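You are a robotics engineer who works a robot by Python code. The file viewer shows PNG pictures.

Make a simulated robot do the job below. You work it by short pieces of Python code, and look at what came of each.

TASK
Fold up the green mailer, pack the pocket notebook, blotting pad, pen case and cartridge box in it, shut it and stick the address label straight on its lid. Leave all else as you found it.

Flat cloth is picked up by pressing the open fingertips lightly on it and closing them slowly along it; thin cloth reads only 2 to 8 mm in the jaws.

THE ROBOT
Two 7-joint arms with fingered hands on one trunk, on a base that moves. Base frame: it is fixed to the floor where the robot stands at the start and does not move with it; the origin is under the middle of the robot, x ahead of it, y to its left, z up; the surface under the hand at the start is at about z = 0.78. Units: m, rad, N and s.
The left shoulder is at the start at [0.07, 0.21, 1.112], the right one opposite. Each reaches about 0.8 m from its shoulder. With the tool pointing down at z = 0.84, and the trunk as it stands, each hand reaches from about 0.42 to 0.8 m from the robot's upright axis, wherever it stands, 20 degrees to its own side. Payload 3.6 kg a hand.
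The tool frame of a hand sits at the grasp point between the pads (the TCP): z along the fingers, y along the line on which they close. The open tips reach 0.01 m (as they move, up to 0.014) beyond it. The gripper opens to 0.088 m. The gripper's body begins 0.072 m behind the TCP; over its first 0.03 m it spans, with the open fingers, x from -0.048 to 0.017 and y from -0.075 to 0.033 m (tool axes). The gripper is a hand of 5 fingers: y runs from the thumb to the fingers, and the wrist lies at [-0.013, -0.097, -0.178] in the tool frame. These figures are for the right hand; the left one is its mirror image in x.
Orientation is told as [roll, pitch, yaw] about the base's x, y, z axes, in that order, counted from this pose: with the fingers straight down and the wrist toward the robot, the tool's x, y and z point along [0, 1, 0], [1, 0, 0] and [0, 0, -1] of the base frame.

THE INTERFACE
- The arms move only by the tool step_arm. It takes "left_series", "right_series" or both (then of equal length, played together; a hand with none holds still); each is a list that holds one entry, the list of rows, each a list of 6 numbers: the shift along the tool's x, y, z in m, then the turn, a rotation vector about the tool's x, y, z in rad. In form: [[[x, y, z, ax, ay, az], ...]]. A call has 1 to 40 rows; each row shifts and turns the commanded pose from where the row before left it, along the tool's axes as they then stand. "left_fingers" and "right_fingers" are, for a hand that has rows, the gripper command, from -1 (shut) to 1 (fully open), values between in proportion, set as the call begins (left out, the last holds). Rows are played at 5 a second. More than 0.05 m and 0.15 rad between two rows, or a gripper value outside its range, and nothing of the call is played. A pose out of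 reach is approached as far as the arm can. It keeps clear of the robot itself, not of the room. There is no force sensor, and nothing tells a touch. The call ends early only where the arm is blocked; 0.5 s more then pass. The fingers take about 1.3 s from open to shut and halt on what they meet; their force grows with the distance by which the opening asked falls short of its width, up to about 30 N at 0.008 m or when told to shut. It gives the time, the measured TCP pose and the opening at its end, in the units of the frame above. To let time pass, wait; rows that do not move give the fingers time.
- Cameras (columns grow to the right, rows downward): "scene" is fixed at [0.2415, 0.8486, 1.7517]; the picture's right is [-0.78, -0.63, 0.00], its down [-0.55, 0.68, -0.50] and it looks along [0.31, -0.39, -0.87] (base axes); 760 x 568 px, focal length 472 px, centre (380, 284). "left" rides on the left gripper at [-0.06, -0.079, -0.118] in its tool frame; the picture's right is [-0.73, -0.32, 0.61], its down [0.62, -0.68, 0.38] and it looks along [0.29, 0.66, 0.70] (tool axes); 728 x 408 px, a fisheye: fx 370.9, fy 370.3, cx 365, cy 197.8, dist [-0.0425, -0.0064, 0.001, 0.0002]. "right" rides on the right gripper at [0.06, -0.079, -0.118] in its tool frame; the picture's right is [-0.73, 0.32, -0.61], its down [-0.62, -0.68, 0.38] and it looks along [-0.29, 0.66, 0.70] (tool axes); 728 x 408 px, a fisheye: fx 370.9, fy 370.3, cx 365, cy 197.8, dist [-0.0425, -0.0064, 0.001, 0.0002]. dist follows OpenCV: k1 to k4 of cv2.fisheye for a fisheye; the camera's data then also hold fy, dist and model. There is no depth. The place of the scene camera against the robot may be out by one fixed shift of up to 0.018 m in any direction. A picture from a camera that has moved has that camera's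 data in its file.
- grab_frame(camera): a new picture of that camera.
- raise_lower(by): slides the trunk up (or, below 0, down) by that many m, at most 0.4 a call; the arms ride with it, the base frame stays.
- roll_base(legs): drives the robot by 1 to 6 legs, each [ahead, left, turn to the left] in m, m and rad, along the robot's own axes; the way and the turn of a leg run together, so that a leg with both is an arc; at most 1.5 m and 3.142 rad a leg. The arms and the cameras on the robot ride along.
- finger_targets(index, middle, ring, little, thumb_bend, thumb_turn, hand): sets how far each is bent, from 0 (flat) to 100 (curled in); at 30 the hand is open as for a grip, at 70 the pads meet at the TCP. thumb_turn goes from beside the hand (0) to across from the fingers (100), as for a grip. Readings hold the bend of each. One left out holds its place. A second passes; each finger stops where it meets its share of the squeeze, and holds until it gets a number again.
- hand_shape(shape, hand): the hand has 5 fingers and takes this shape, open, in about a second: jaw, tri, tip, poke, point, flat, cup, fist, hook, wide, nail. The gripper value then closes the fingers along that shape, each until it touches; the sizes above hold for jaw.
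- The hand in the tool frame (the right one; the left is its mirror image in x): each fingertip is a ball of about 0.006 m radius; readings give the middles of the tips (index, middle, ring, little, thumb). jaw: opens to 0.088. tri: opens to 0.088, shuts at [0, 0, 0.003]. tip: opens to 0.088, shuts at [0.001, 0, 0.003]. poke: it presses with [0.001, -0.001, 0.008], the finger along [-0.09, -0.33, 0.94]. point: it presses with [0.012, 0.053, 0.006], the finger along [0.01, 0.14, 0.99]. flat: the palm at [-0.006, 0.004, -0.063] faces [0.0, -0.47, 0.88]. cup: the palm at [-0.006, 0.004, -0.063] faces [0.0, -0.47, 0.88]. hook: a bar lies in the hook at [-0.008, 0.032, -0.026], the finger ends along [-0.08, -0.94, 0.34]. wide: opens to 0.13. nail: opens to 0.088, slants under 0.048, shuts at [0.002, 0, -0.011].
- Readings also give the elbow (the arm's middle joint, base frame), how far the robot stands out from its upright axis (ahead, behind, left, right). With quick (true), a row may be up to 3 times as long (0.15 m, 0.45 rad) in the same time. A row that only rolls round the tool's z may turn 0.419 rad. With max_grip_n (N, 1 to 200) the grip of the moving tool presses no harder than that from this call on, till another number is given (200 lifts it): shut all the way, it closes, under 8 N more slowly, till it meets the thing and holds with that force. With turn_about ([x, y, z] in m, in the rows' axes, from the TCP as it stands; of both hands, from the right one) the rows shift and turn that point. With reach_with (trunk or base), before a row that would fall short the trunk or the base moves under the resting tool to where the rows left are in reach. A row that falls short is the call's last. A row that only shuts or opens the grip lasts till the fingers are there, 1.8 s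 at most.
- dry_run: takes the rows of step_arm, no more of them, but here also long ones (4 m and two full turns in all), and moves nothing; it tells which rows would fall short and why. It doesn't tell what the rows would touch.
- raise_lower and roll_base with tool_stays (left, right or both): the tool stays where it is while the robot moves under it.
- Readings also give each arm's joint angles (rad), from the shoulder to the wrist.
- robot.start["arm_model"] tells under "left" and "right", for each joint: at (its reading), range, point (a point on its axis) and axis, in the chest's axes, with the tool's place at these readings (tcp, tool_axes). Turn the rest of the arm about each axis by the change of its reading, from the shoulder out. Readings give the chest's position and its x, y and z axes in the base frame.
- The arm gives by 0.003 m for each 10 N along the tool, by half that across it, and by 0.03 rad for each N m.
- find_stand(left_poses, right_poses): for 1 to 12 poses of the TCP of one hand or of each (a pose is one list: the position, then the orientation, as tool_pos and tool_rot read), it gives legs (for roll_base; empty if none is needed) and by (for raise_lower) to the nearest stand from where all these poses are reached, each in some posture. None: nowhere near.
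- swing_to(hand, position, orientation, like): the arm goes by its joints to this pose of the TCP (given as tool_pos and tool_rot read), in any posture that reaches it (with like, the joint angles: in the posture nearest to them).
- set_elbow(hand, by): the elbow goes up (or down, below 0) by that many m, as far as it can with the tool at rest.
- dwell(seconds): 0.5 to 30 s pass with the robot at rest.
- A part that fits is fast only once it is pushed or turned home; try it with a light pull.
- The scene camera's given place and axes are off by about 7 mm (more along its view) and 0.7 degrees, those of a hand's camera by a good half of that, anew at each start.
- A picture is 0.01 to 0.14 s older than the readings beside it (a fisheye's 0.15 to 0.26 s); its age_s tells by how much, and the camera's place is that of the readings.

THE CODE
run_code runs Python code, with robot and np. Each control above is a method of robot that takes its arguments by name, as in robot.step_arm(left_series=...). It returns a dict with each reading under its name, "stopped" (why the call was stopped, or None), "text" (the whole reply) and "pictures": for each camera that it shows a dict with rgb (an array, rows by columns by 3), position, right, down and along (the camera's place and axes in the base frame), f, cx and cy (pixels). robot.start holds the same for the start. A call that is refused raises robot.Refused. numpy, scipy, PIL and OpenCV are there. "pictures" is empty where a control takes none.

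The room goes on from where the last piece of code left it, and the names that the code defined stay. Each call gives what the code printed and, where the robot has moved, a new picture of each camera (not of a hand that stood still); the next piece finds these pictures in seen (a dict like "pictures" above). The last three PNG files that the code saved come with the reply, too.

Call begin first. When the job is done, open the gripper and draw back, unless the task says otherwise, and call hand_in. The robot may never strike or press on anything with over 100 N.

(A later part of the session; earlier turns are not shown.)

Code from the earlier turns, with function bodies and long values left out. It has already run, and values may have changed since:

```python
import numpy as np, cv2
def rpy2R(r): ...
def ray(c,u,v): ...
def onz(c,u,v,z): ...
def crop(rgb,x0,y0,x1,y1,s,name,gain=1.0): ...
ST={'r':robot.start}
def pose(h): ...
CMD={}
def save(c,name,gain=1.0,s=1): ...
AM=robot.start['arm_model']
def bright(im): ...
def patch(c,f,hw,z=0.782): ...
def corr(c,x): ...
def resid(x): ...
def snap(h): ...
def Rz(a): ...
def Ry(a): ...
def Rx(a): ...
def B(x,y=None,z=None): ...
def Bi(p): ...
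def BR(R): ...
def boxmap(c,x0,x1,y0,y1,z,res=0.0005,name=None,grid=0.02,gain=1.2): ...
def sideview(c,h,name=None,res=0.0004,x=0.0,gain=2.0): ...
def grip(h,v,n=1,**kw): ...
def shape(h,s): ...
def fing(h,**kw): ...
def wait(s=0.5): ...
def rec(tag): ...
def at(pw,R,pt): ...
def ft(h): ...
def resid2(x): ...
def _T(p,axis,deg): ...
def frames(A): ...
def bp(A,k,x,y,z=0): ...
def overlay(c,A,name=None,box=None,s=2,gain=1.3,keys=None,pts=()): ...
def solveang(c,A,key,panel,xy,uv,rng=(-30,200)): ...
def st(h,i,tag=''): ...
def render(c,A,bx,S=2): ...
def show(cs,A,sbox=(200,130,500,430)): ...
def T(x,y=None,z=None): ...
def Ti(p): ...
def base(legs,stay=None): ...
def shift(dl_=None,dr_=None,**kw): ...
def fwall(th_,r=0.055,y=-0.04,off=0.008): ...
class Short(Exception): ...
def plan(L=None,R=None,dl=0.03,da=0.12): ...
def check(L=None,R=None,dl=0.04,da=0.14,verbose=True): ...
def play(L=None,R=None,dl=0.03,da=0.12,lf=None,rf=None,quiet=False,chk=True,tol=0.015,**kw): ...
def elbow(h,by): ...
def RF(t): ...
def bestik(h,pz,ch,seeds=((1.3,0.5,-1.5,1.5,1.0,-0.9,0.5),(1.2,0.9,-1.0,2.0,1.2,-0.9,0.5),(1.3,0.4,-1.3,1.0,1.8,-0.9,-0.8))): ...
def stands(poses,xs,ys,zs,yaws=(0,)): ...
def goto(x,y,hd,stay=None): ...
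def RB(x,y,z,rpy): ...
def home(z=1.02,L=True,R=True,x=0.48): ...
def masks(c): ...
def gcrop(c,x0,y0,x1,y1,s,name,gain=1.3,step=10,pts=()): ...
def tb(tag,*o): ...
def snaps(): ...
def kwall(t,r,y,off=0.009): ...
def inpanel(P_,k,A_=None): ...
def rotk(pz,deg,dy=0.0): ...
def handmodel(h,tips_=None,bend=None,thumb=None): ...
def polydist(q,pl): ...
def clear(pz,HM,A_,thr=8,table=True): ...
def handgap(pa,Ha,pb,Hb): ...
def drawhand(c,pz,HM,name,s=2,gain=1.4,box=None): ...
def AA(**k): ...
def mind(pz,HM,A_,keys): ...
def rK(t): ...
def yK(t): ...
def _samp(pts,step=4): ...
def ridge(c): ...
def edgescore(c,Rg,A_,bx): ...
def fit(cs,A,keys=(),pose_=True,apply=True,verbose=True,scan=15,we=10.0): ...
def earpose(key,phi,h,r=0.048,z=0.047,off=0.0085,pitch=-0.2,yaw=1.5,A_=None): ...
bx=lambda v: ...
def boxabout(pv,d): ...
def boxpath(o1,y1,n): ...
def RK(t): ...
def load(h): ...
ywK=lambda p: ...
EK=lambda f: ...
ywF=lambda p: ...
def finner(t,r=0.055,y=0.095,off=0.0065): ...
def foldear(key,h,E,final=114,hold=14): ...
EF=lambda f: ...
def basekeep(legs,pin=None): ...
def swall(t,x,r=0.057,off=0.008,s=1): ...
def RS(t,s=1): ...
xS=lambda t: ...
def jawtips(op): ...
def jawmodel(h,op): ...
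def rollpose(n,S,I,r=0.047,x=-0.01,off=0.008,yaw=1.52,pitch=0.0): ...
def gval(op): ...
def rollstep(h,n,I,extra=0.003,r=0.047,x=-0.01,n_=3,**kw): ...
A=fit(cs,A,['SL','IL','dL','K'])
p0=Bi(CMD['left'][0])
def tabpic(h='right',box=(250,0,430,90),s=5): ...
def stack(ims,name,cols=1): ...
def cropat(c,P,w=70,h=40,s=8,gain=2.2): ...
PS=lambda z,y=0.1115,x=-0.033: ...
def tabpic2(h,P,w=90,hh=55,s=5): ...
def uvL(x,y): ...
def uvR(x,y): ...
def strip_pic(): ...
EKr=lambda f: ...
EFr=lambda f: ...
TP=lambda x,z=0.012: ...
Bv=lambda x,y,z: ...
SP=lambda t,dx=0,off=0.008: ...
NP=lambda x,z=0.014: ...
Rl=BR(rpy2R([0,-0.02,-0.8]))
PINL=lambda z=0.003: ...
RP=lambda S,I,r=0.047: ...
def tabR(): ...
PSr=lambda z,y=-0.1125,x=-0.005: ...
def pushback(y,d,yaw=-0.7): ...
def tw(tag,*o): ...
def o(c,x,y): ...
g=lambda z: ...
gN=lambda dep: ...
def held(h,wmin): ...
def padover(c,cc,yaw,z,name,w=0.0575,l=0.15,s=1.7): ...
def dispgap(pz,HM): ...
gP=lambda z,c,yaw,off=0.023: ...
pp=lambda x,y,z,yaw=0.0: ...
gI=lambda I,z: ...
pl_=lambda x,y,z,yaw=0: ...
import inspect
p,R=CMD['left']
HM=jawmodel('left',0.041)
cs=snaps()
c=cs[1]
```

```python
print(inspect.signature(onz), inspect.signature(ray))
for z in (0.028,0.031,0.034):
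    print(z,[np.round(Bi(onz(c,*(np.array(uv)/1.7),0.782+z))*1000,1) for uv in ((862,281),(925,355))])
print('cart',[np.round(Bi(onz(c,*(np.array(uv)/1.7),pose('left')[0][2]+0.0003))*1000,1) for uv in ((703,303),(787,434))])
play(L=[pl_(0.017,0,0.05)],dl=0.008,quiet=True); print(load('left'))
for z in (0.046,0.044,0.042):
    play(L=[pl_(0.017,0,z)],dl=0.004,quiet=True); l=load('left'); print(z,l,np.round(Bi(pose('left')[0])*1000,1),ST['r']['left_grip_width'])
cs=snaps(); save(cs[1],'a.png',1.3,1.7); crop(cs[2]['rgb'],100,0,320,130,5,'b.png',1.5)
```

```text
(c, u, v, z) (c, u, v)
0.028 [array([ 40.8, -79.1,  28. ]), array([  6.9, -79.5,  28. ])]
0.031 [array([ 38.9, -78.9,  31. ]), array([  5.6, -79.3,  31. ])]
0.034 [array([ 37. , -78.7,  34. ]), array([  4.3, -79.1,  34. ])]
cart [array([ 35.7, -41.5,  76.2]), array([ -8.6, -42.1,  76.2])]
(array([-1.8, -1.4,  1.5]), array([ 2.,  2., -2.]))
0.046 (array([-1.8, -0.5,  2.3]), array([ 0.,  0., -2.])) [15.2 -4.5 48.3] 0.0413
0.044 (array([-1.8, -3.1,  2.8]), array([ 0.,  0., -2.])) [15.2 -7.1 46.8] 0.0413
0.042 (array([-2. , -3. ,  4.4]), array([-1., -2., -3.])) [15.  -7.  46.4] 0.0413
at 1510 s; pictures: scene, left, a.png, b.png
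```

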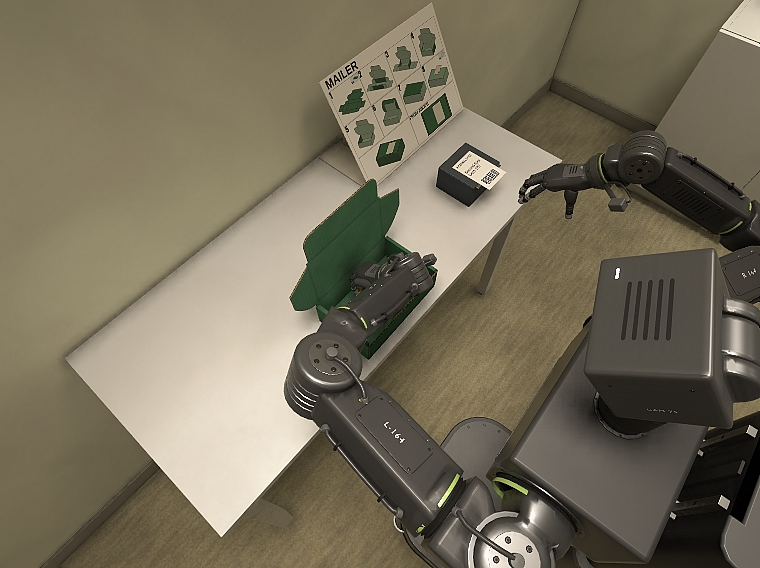

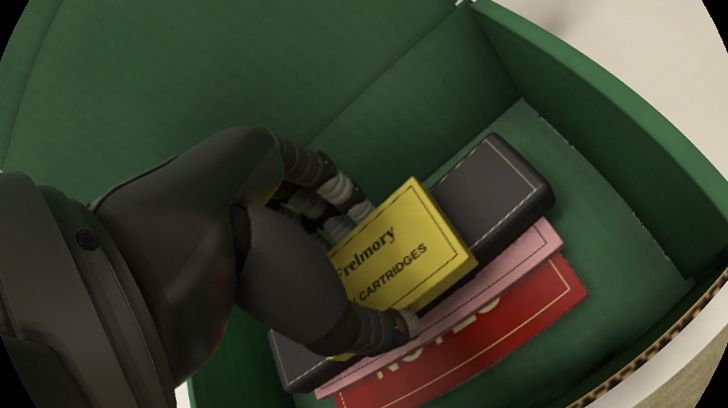

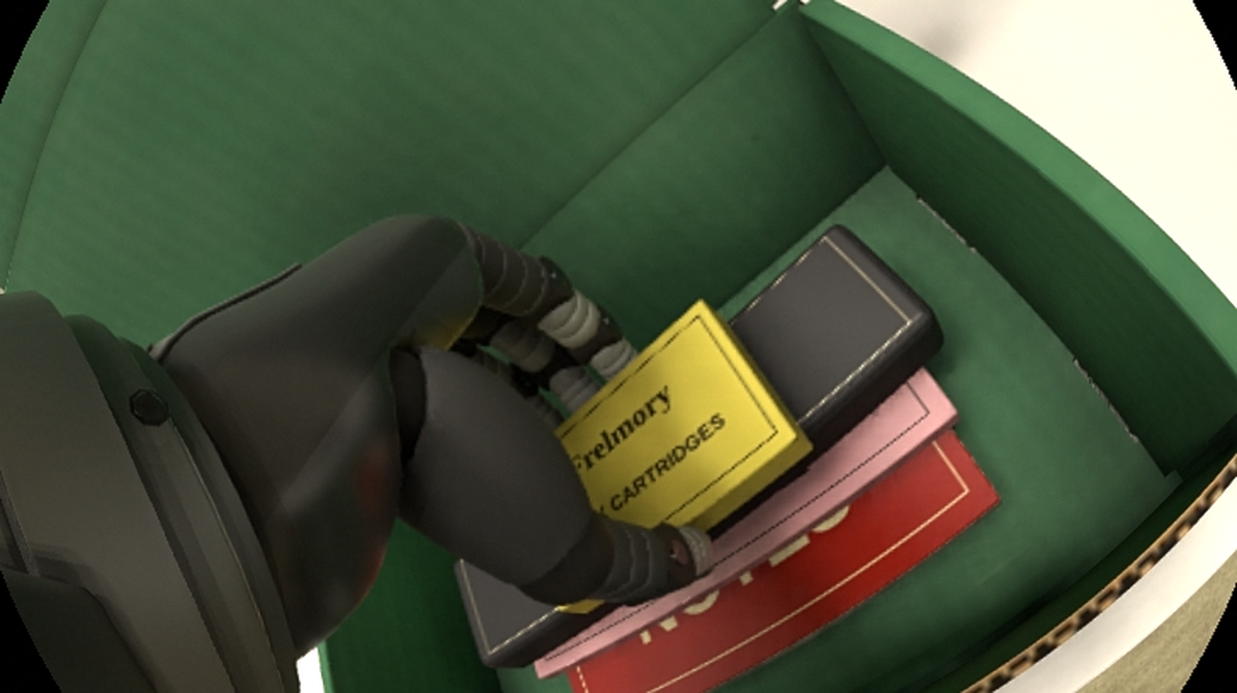

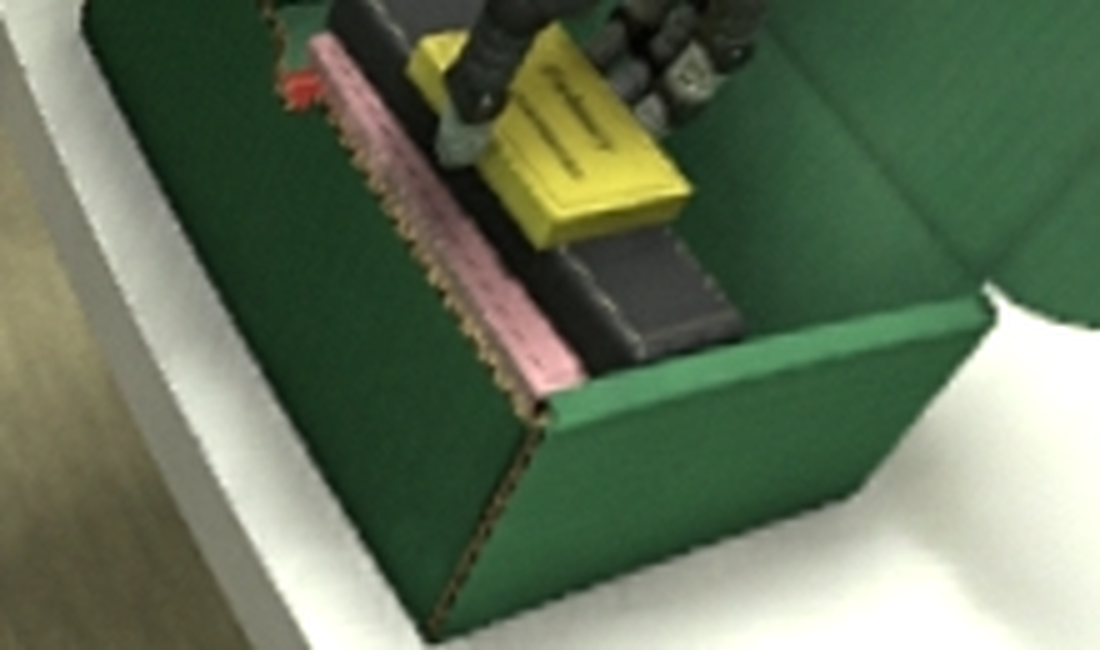

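```python
play(L=[pl_(0.017,0,0.044)],dl=0.004,quiet=True)
grip('left',gval(0.052),3); grip('left',gval(0.064),3)
play(L=[pl_(0.016,0,0.07),pl_(0.0,0,0.11),pl_(-0.03,0.03,0.16)],dl=0.012)
grip('left',1,2,max_grip_n=200)
cs=snaps(); fit(cs,A,['lid','WL','WR','T','K','F'],scan=6); show(cs,A)
```

```text
left pos [0.5239 0.4846 0.9432] rpy [-0.002 -0.002 -0.023] err [-3.1 -1.5  1.2] mm [-0.002 -0.002 -0.003] w 0.0659 q [ 2.01  0.11 -1.96  1.88  1.23 -1.25  1.85]
box [ 0.5564  0.4591 -0.0204] {'lid': -0.0, 'WL': 9.7, 'WR': -1.9, 'T': -1.1, 'K': 86.8, 'F': 88.8}
at 1517 s; pictures: scene, left, a.png, b.png, c.png
```

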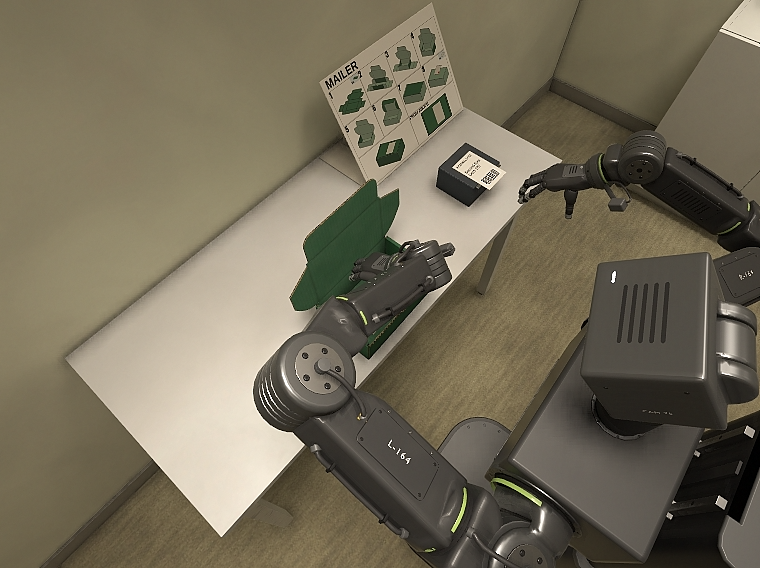

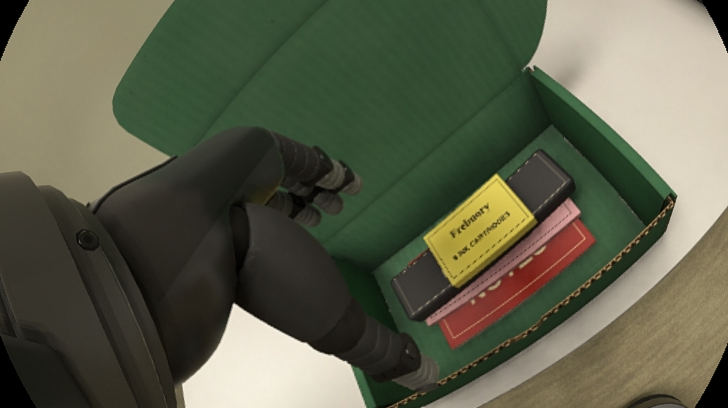

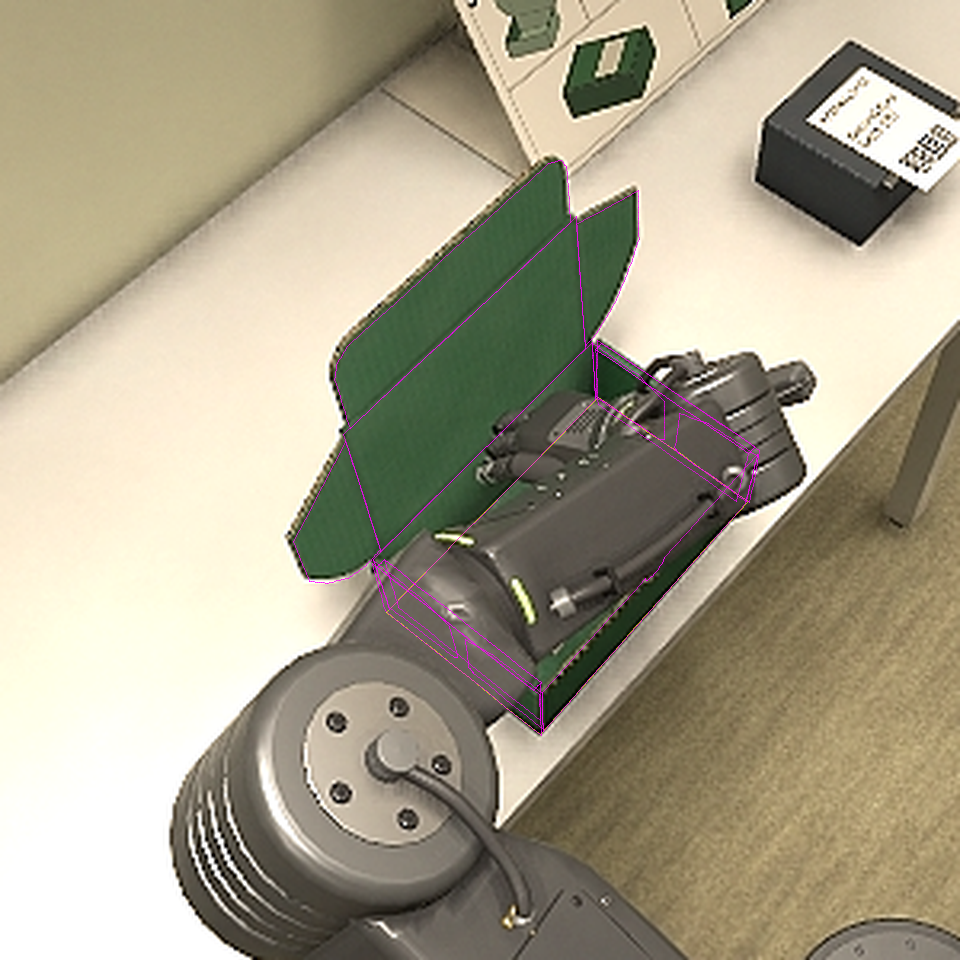

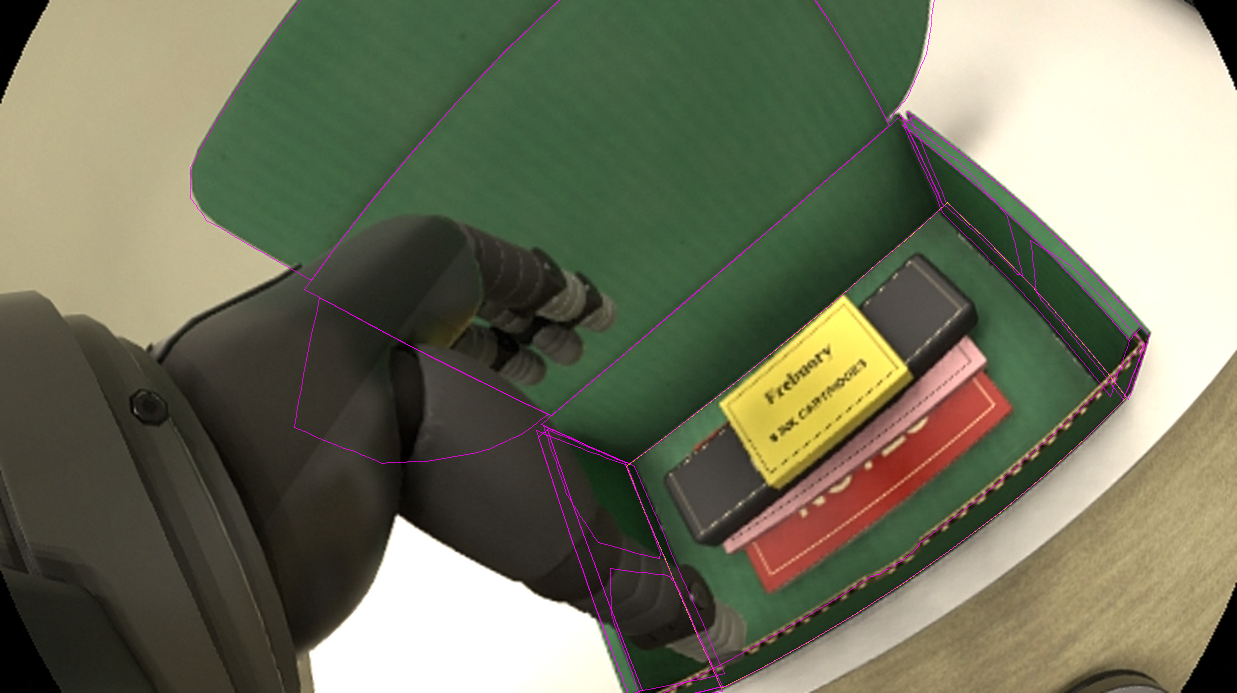

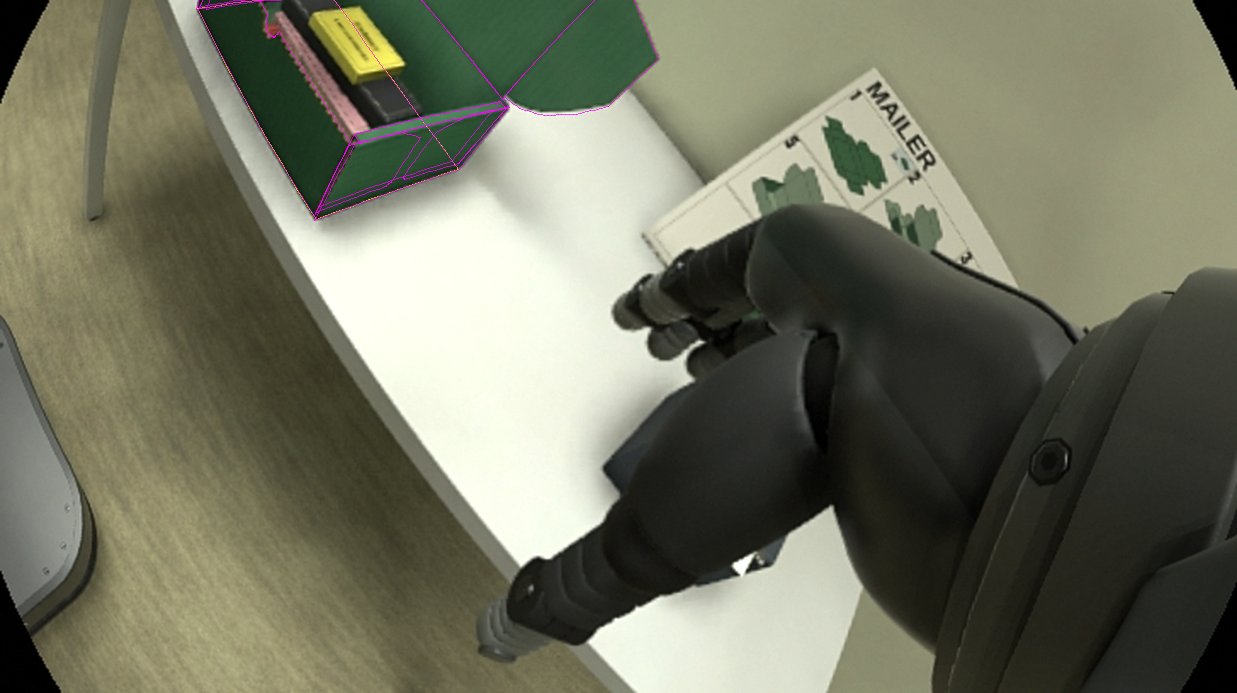

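```python
names=[k for k,v in globals().items() if not k.startswith('_') and not inspect.ismodule(v)]
print([k for k in names if callable(globals()[k])])
print([k for k in names if isinstance(globals()[k],dict)])
for k in names:
    v=globals()[k]
    if isinstance(v,dict) and 'WL' in v and k not in('A',): print(k, {kk:v[kk] for kk in ('WL','T','lid') if kk in v})
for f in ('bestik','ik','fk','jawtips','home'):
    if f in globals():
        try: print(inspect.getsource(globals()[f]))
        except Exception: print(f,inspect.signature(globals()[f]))
print(ST['r']['chest position'],ST['r']['trunk travel left (down, up)'])
for j in robot.start['arm_model']['left']['joints'] if 'joints' in robot.start['arm_model']['left'] else []: print(j)
```

```text
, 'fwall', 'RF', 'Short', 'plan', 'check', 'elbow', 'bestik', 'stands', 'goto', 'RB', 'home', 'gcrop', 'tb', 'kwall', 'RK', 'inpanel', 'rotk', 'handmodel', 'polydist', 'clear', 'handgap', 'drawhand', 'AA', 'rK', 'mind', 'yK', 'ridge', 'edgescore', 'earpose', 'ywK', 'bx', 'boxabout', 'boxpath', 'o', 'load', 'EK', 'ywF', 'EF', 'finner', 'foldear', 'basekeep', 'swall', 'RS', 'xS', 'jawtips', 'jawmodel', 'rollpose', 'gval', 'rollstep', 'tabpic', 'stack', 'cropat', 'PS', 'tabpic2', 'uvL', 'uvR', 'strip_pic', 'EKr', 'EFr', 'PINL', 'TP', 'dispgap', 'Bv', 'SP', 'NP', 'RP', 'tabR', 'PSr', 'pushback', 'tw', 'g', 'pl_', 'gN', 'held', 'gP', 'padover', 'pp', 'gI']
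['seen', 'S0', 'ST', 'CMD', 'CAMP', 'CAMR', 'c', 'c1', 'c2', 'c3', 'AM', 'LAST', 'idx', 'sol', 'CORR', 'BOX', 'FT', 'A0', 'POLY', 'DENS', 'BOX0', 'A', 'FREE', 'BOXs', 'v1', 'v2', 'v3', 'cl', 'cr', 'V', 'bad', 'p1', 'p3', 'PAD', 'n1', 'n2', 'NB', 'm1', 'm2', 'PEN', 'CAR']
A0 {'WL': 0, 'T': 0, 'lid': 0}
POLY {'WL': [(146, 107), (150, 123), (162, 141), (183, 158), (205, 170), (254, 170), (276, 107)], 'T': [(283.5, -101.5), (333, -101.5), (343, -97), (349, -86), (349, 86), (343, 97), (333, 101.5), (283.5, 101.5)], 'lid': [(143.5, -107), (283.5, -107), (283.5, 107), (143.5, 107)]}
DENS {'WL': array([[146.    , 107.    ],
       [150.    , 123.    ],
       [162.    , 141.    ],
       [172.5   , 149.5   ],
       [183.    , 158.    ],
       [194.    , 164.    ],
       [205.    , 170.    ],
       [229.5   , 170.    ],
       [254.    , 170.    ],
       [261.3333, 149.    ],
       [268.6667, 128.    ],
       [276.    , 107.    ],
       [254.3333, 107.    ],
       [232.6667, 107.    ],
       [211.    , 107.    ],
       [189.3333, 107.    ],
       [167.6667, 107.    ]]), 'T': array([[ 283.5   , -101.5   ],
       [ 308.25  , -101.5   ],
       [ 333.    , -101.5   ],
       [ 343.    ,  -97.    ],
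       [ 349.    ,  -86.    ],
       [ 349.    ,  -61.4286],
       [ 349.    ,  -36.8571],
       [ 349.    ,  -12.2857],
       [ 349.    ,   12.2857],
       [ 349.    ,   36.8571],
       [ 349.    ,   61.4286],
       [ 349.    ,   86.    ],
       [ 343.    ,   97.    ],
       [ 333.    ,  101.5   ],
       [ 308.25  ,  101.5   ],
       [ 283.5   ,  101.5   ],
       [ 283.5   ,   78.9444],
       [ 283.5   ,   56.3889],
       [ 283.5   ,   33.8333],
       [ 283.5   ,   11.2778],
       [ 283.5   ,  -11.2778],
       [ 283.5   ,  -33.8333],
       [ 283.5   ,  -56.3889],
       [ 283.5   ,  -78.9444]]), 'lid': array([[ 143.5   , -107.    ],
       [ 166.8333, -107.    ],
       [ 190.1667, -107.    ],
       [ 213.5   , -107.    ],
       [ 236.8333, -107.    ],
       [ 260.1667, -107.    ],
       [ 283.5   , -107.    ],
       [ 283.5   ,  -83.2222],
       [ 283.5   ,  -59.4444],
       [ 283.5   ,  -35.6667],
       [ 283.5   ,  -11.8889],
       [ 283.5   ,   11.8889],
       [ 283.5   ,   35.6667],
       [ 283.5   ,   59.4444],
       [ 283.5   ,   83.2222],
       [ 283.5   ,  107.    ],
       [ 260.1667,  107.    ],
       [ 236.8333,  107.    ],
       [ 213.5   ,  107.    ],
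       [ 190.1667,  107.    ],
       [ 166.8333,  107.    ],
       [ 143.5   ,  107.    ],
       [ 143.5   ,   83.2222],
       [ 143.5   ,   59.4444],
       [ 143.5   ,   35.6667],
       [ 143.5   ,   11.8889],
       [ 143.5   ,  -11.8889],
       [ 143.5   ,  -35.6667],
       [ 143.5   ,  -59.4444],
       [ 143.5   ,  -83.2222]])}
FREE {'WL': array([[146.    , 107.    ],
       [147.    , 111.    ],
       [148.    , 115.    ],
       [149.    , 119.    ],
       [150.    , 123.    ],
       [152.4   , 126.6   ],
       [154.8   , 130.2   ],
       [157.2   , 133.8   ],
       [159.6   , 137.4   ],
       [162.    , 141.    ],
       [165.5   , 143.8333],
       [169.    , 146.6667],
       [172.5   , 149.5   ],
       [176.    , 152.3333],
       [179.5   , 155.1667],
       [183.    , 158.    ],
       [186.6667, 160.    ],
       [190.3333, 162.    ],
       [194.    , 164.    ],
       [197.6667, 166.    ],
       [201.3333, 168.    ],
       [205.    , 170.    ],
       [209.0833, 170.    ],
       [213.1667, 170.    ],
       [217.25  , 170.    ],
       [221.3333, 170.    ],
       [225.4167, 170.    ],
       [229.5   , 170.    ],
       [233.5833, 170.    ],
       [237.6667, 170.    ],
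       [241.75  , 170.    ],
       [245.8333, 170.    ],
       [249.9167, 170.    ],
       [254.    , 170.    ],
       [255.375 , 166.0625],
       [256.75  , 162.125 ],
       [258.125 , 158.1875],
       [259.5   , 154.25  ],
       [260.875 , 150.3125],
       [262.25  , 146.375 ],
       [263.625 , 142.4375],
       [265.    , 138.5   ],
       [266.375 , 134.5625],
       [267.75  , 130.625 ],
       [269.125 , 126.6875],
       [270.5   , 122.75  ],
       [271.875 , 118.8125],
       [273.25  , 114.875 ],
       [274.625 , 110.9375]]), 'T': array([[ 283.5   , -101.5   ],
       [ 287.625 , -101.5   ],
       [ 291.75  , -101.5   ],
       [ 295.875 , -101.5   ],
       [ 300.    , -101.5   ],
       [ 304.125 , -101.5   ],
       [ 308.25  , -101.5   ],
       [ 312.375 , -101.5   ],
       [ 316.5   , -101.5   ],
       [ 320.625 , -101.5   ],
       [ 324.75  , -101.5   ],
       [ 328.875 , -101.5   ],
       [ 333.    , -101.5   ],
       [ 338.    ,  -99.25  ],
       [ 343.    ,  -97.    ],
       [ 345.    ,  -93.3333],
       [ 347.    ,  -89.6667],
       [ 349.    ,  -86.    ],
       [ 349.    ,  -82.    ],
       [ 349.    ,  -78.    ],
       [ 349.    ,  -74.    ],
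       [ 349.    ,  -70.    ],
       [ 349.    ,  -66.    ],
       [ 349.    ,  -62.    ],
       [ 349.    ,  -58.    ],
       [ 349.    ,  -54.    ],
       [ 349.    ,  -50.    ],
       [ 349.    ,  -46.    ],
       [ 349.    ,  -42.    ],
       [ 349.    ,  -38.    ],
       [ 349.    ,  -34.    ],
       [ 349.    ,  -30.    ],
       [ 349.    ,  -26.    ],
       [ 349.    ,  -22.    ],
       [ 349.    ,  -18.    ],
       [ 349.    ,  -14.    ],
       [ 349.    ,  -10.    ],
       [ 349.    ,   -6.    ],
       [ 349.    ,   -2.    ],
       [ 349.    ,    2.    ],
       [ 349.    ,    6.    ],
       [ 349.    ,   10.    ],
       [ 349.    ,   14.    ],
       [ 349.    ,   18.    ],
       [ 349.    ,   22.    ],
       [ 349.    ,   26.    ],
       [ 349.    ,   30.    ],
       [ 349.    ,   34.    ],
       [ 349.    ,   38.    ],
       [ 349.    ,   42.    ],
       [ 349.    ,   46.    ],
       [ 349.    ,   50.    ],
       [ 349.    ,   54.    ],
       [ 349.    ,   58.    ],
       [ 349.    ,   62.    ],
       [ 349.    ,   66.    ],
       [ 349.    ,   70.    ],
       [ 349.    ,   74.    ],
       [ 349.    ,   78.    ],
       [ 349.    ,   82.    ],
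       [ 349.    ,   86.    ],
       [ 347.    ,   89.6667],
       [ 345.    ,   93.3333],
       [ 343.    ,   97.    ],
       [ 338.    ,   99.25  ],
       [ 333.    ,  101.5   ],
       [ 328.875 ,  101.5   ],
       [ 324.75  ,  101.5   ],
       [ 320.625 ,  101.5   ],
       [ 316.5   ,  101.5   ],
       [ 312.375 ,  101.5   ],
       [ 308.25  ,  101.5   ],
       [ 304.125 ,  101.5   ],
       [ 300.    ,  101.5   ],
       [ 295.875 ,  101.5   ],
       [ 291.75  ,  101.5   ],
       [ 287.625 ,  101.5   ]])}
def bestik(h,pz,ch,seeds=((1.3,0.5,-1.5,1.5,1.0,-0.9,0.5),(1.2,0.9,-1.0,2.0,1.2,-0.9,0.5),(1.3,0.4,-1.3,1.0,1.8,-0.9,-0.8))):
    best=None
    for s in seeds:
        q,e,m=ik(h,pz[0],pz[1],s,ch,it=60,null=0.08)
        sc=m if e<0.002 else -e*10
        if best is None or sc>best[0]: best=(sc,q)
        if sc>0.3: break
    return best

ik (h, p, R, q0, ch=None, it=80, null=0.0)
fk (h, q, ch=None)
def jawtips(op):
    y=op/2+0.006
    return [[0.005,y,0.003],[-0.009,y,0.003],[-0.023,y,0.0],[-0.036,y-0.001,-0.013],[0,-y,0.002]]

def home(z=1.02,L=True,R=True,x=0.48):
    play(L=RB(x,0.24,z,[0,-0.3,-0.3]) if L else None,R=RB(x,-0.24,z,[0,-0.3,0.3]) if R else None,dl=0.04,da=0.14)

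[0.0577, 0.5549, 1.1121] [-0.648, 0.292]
at 1517 s; pictures: none, as the robot has not moved
```

```python
play(L=[(B(-0.08,0.15,0.2),BR(rpy2R([0,-0.2,-0.4])))],dl=0.03)
shape('left','point'); fing('left',index=0); shape('right','flat')
HL=handmodel('left'); HRf=handmodel('right')
print(ST['r']['left_fingertips'],ST['r']['right_fingertips'])
for H in (HL,HRf):
    print(len(H),[type(x) for x in H],H[0].shape)
    nm=np.array(H[2]); 
    for n in dict.fromkeys(H[2]): print(n,np.round(H[0][nm==n][[0,-1]]*1000).tolist(),np.round(H[1][nm==n][[0,-1]]*1000))
print(AM['left'].keys() if isinstance(AM['left'],dict) else type(AM['left']))
print(robot.start['arm_model']['left'])
```

```text
left pos [0.4756 0.6095 0.9815] rpy [-0.    -0.201 -0.417] err [-3.9 -1.2 -0.5] mm [-0.    -0.001  0.003] w 0.0861 q [ 2.19  0.71 -2.08  2.47  0.86 -1.02  1.63]
[[-0.0095, 0.0807, -0.0217], [0.0083, -0.0059, -0.0479], [0.0214, -0.0092, -0.0515], [0.0313, -0.0084, -0.056], [-0.0142, 0.026, -0.0215]] [[0.0102, 0.079, -0.0177], [-0.0093, 0.0869, -0.0145], [-0.0263, 0.0782, -0.0156], [-0.0444, 0.0616, -0.0274], [0.0396, 0.0432, -0.0366]]
3 [<class 'numpy.ndarray'>, <class 'numpy.ndarray'>, <class 'list'>] (80, 3)
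palm [[35.0, 24.0, -66.0], [-2.0, -36.0, -94.0]] [11. 16.]
flange [[-10.0, -55.0, -115.0], [-3.0, -68.0, -105.0]] [13. 13.]
wrist [[13.0, -75.0, -145.0], [13.0, -97.0, -178.0]] [33. 42.]
cam [[-63.0, -85.0, -125.0], [-20.0, -80.0, -150.0]] [18. 10.]
indexP [[-7.0, 30.0, -61.0], [-8.0, 56.0, -40.0]] [8. 8.]
index [[-8.0, 56.0, -40.0], [-10.0, 81.0, -22.0]] [8. 6.]
middleP [[8.0, 32.0, -61.0], [8.0, 29.0, -26.0]] [8. 8.]
middle [[8.0, 29.0, -26.0], [8.0, -6.0, -48.0]] [8. 6.]
ringP [[23.0, 30.0, -61.0], [22.0, 27.0, -26.0]] [8. 8.]
ring [[22.0, 27.0, -26.0], [21.0, -9.0, -52.0]] [8. 6.]
littleP [[37.0, 22.0, -61.0], [35.0, 20.0, -33.0]] [8. 8.]
little [[35.0, 20.0, -33.0], [31.0, -8.0, -56.0]] [8. 6.]
thumbM [[-8.0, -12.0, -72.0], [-14.0, -12.0, -40.0]] [14. 10.]
thumbP [[-14.0, -12.0, -40.0], [-17.0, 6.0, -20.0]] [9. 8.]
thumb [[-17.0, 6.0, -20.0], [-14.0, 26.0, -22.0]] [8. 6.]
3 [<class 'numpy.ndarray'>, <class 'numpy.ndarray'>, <class 'list'>] (80, 3)
palm [[-35.0, 24.0, -66.0], [2.0, -36.0, -94.0]] [11. 16.]
flange [[10.0, -55.0, -115.0], [3.0, -68.0, -105.0]] [13. 13.]
wrist [[-13.0, -75.0, -145.0], [-13.0, -97.0, -178.0]] [33. 42.]
cam [[63.0, -85.0, -125.0], [20.0, -80.0, -150.0]] [18. 10.]
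indexP [[7.0, 30.0, -61.0], [9.0, 55.0, -39.0]] [8. 8.]
index [[9.0, 55.0, -39.0], [10.0, 79.0, -18.0]] [8. 6.]
middleP [[-8.0, 32.0, -61.0], [-9.0, 57.0, -39.0]] [8. 8.]
middle [[-9.0, 57.0, -39.0], [-9.0, 87.0, -14.0]] [8. 6.]
ringP [[-23.0, 30.0, -61.0], [-25.0, 54.0, -38.0]] [8. 8.]
ring [[-25.0, 54.0, -38.0], [-26.0, 78.0, -16.0]] [8. 6.]
littleP [[-37.0, 22.0, -61.0], [-40.0, 41.0, -43.0]] [8. 8.]
little [[-40.0, 41.0, -43.0], [-44.0, 62.0, -27.0]] [8. 6.]
thumbM [[18.0, -22.0, -75.0], [28.0, 5.0, -60.0]] [14. 10.]
thumbP [[28.0, 5.0, -60.0], [31.0, 32.0, -49.0]] [9. 8.]
thumb [[31.0, 32.0, -49.0], [40.0, 43.0, -37.0]] [8. 6.]
dict_keys(['at', 'range', 'point', 'axis', 'slides', 'tcp', 'tool_axes'])
{'at': [-0.71524, 1.48964, 1.13411, 2.31029, 1.40255, -1.41389, 0.67492], 'range': [[-1.15192, 2.96706], [-0.40143, 2.56563], [-2.56563, 2.56563], [0.03491, 2.51327], [-2.86234, 2.86234], [-1.41372, 1.41372], [-3.00197, 3.00197]], 'point': [[0.0674, 0.1412, 0.0005], [0.0674, 0.2091, 0.0005], [0.0625, 0.3009, -0.005], [0.0776, 0.517, -0.0061], [0.1604, 0.4824, 0.0323], [0.3007, 0.36, 0.0999], [0.334, 0.3601, 0.0561]], 'axis': [[0.0, -1.0, -0.001], [0.7564, 0.0007, -0.6541], [0.0531, -0.9968, 0.0603], [0.4098, -0.0334, -0.9116], [-0.7086, 0.6177, -0.3412], [-0.4977, -0.7802, -0.3789], [-0.6048, -0.0009, 0.7963]], 'slides': [False, False, False, False, False, False, False], 'tcp': [0.3982, 0.3477, -0.0776], 'tool_axes': [[0.0001, 1.0, 0.0012], [1.0, -0.0001, 0.0038], [0.0038, 0.0012, -1.0]]}
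at 1523 s; pictures: scene, right, left
```

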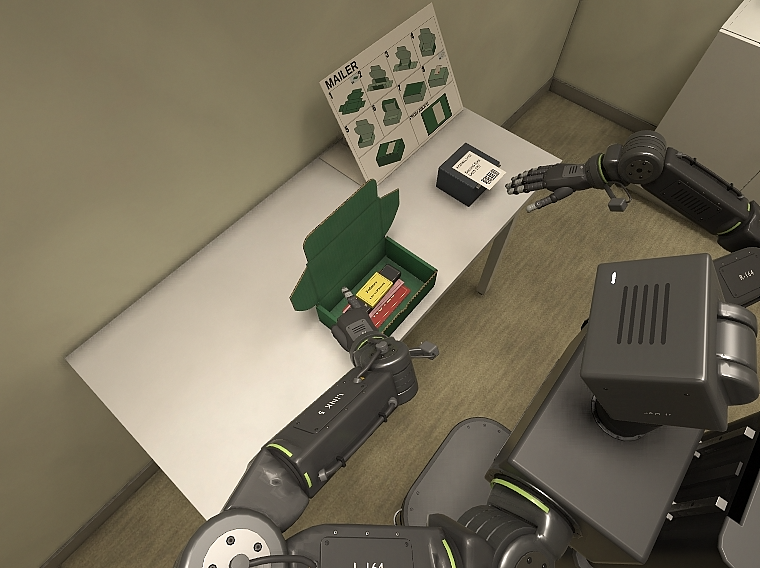

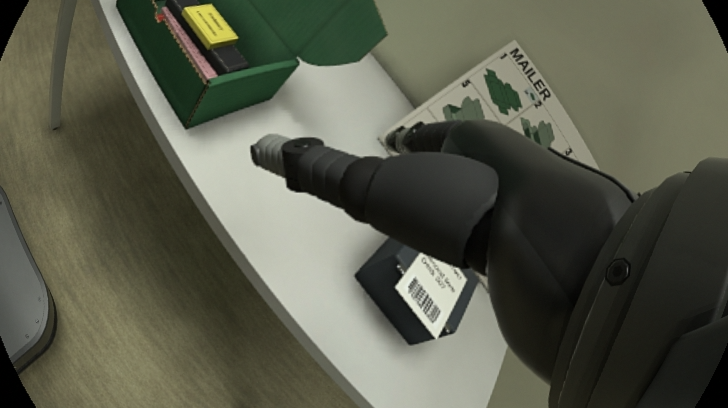

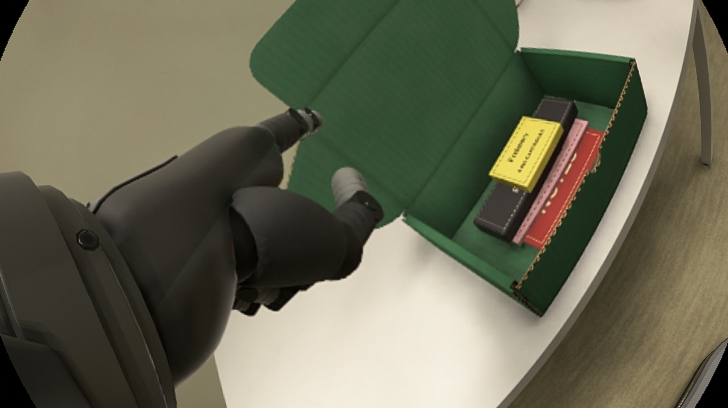

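```python
iL=np.array([-0.0095,0.0807,-0.0217]); iR=iL*np.array([-1,1,1])
def WP(s,W,lid=0,r=47,h=80,rpy=(0,0,0),gap=0,K=None):
    # s=+1 left wing, -1 right wing; tip centre on the outer face
    k='WL' if s>0 else 'WR'; A_=AA(**{k:W,'lid':lid})
    if K is not None: A_['K']=K
    P=bp(A_,k,143.5+h,s*(107+r),-(7.5+gap))
    return at(P,BR(rpy2R([s*rpy[0],rpy[1],s*rpy[2]])),iL if s>0 else iR)
print(np.round(Bi(bp(A,'WL',223,154,-7.5))*1000),np.round(Bi(bp(A,'WL',223,154,0))*1000),np.round(Bi(bp(A,'F',-144,0,0))*1000))
padR=np.array([0.0,0.070,-0.0275])  # between index and middle, finger axis
def ANC(s,y,yaw,dz=0,pitch=-0.5):
    # s=+1: left hand, -1: right hand resting on the front wall's top edge
    return at(B(-0.0725,y,0.0727+0.0075+dz),BR(rpy2R([0,pitch,yaw])),padR)
for W,lid,rp in ((10,0,(0,0,-1.6)),(45,12,(0,0,-1.4)),(90,0,(0,0,-1.0)),(125,-15,(0,0,-0.7))):
    pz=WP(1,W,lid,rpy=rp); print(W,np.round(Bi(pz[0]+pz[1]@iL)*1000),clear(pz,HL,AA(WL=W,lid=lid),thr=15),handgap(pz,HL,ANC(-1,-0.03,0.5),HRf))
print(clear(ANC(-1,-0.03,0.5),HRf,A,thr=15))
ps=[('left',WP(1,10,0,rpy=(0,0,-1.6))),('left',WP(1,125,-15,rpy=(0,0,-0.7))),('right',ANC(-1,-0.03,0.5))]
stands(ps,(-0.05,0.03,0.1),(0.5,0.62,0.75),(1.11,),(0,-0.3,-0.6))
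```

```text
[-472. -314. -630.] [-479. -316. -630.] [-620. -472. -709.]
10 [-471. -314. -630.] [] wrist-cam 538
45 [-515. -324. -635.] [] wrist-cam 572
90 [-517. -355. -627.] [] wrist-cam 606
125 [-489. -383. -621.] [] wrist-wrist 617
['F:index -2']
(np.float64(-3.977118180075366), 0.03, 0.5, 1.11, -0.6, array([-3.28, -3.98,  0.56]))
(np.float64(-4.0115251558493785), -0.05, 0.5, 1.11, -0.6, array([-3.09, -4.01,  0.58]))
(np.float64(-4.038196961589699), -0.05, 0.5, 1.11, 0, array([-3.62, -4.04,  0.39]))
(np.float64(-4.540403260538365), -0.05, 0.5, 1.11, -0.3, array([-3.36, -4.54,  0.62]))
(np.float64(-4.752774631066951), 0.1, 0.5, 1.11, 0, array([-3.75, -4.75, -1.27]))
(np.float64(-4.769950960778643), 0.1, 0.5, 1.11, -0.3, array([-3.67, -4.77,  0.14]))
(np.float64(-4.791245845461715), 0.03, 0.5, 1.11, 0, array([-3.72, -4.79,  0.15]))
(np.float64(-4.986331628645193), 0.03, 0.5, 1.11, -0.3, array([-3.48, -4.99,  0.34]))
at 1523 s; pictures: none, as the robot has not moved
```

```python
def WP(s,W,lid=0,r=47,h=80,rpy=(0,0,0),gap=0,K=None):
    k='WL' if s>0 else 'WR'; A_=AA(**{k:W,'lid':lid})
    if K is not None: A_['K']=K
    P=B(bp(A_,k,143.5+h,s*(107+r),-(7.5+gap)))
    return at(P,BR(rpy2R([s*rpy[0],rpy[1],s*rpy[2]])),iL if s>0 else iR)
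print(np.round((bp(A,'WL',223,154,-7.5))*1000),np.round((bp(A,'WL',223,154,0))*1000),np.round((bp(A,'F',-144,0,0))*1000))
for W,lid,rp in ((10,0,(0,0,-1.6)),(45,12,(0,0,-1.4)),(90,0,(0,0,-1.0)),(125,-15,(0,0,-0.7))):
    pz=WP(1,W,lid,rpy=rp); print(W,np.round(Bi(pz[0]+pz[1]@iL)*1000),clear(pz,HL,AA(WL=W,lid=lid),thr=15),handgap(pz,HL,ANC(-1,-0.03,0.5),HRf))
ps=[('left',WP(1,10,0,rpy=(0,0,-1.6))),('left',WP(1,125,-15,rpy=(0,0,-0.7))),('right',ANC(-1,-0.03,0.5))]
stands(ps,(-0.05,0.03,0.1),(0.5,0.62,0.75),(1.11,),(0,-0.3,-0.6))
```

```text
[ 78. 155. 152.] [ 71. 153. 152.] [-73.   0.  73.]
10 [ 79. 155. 152.] ['WL:index -0'] index-middle 224
45 [ 35. 146. 147.] ['WL:index -0'] index-index 191
90 [ 33. 115. 155.] ['WL:index -0'] index-index 169
125 [ 60.  86. 161.] ['WL:index -0'] thumbP-index 164
(0.302560499503308, 0.1, 0.75, 1.11, -0.3, array([0.35, 0.3 , 0.4 ]))
(0.27765872473651254, 0.1, 0.75, 1.11, 0, array([0.28, 0.32, 0.3 ]))
(0.25043463002522137, 0.03, 0.75, 1.11, -0.3, array([0.25, 0.3 , 0.59]))
(0.24181282050245922, 0.03, 0.62, 1.11, -0.6, array([0.27, 0.24, 0.6 ]))
(0.22065773433911517, 0.03, 0.75, 1.11, -0.6, array([0.32, 0.22, 0.48]))
(0.18374851621094557, 0.03, 0.62, 1.11, -0.3, array([0.18, 0.32, 0.37]))
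(0.17584890501169692, -0.05, 0.75, 1.11, -0.6, array([0.18, 0.32, 0.92]))
(0.17584479763632843, 0.1, 0.75, 1.11, -0.6, array([0.41, 0.18, 0.54]))
at 1523 s; pictures: none, as the robot has not moved
```

```python
play(L=RB(0.38,0.28,1.02,[0,-0.2,-0.6]),R=RB(0.36,-0.30,1.0,[0,-0.4,0.3]),dl=0.04)
goto(0.08,0.75,-0.3)
print(pose('left')[0],pose('right')[0])
Rl=BR(rpy2R([0,0,-1.6]))
p0=WP(1,10,0,r=44,h=68,rpy=(0,0,-1.6),gap=14)
pathL=[at(B(0.0,0.24,0.19),BR(rpy2R([0,0,-1.3])),iL),at(B(0.095,0.215,0.16),Rl,iL),p0]
for p in pathL: print(clear(p,HL,A,thr=25))
pathR=[ANC(-1,-0.03,0.5,dz=0.05)]*2+[ANC(-1,-0.03,0.5,dz=0.012)]
play(L=pathL,R=pathR,dl=0.03)
cs=snaps(); fit(cs,A,['lid','WL','WR','T','K','F'],scan=6); show(cs,A)
```

```text
Traceback (most recent call last):
  File "code179", line 1, in <module>
    play(L=RB(0.38,0.28,1.02,[0,-0.2,-0.6]),R=RB(0.36,-0.30,1.0,[0,-0.4,0.3]),dl=0.04)
    ~~~~^^^^^^^^^^^^^^^^^^^^^^^^^^^^^^^^^^^^^^^^^^^^^^^^^^^^^^^^^^^^^^^^^^^^^^^^^^^^^^
Short: dry run: {'left hand would fall short': 'row 1, 2, 3, 4, 5, 6 (row 1: joint 4 at its end (1 is at the shoulder); short by 0.008 m and 0.0 rad; another posture of the arm reaches the last pose; with reach_with the robot looks for a place from which the rows are in reach)', 'right hand would fall short': 'row 3, 4, 5, 6 (row 3: joint 4 at its end (1 is at the shoulder); short by 0.009 m and 0.017 rad; the last pose is in reach with the trunk moved by -0.15 m; with reach_with the robot looks for a place from which the rows are in reach)'}
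at 1523 s; pictures: scene
```

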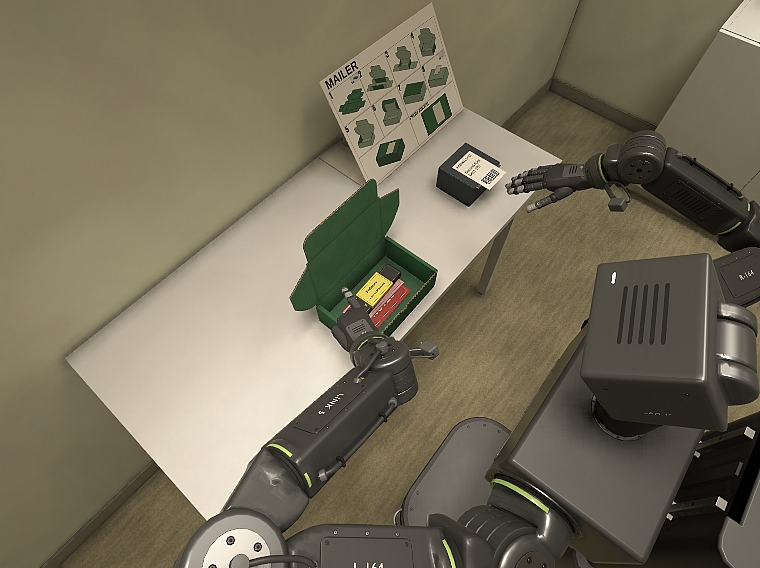

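```python
goto(0.08,0.75,-0.3)
print(pose('left')[0],pose('right')[0])
Rl=BR(rpy2R([0,0,-1.6]))
p0=WP(1,10,0,r=44,h=68,rpy=(0,0,-1.6),gap=14)
pathL=[at(B(0.03,0.25,0.19),BR(rpy2R([0,0,-1.2])),iL),at(B(0.095,0.215,0.16),Rl,iL),p0]
for p in pathL: print(clear(p,HL,A,thr=25))
play(L=pathL,dl=0.03)
play(R=[ANC(-1,-0.08,0.5,dz=0.08),ANC(-1,-0.03,0.5,dz=0.012)],dl=0.03)
cs=snaps(); fit(cs,A,['lid','WL','WR','T','K','F'],scan=6); show(cs,A)
```

```text
[0.0802, 0.7488, -0.306]
[0.4979 0.6742 0.9831] [0.2494 0.2759 0.9897]
[]
[]
['WL:index 14']
left pos [0.6636 0.6922 0.9023] rpy [ 0.001  0.    -1.625] err [-2.   0.9  2.8] mm [-0.    -0.001 -0.005] w 0.0406 q [ 1.74  0.68 -1.94  1.43  2.23 -0.84 -0.85]
right pos [0.4391 0.4115 0.8147] rpy [-0.004 -0.503  0.484] err [-1.4  3.2 -1.8] mm [-0.002 -0.004  0.002] w 0.0806 q [ 0.71  1.4  -1.31  2.1   2.87 -0.   -1.75]
box [ 0.5564  0.4606 -0.0279] {'lid': -0.0, 'WL': 10.1, 'WR': -2.2, 'T': -1.1, 'K': 86.8, 'F': 88.4}
at 1532 s; pictures: scene, right, left, a.png, b.png, c.png
```

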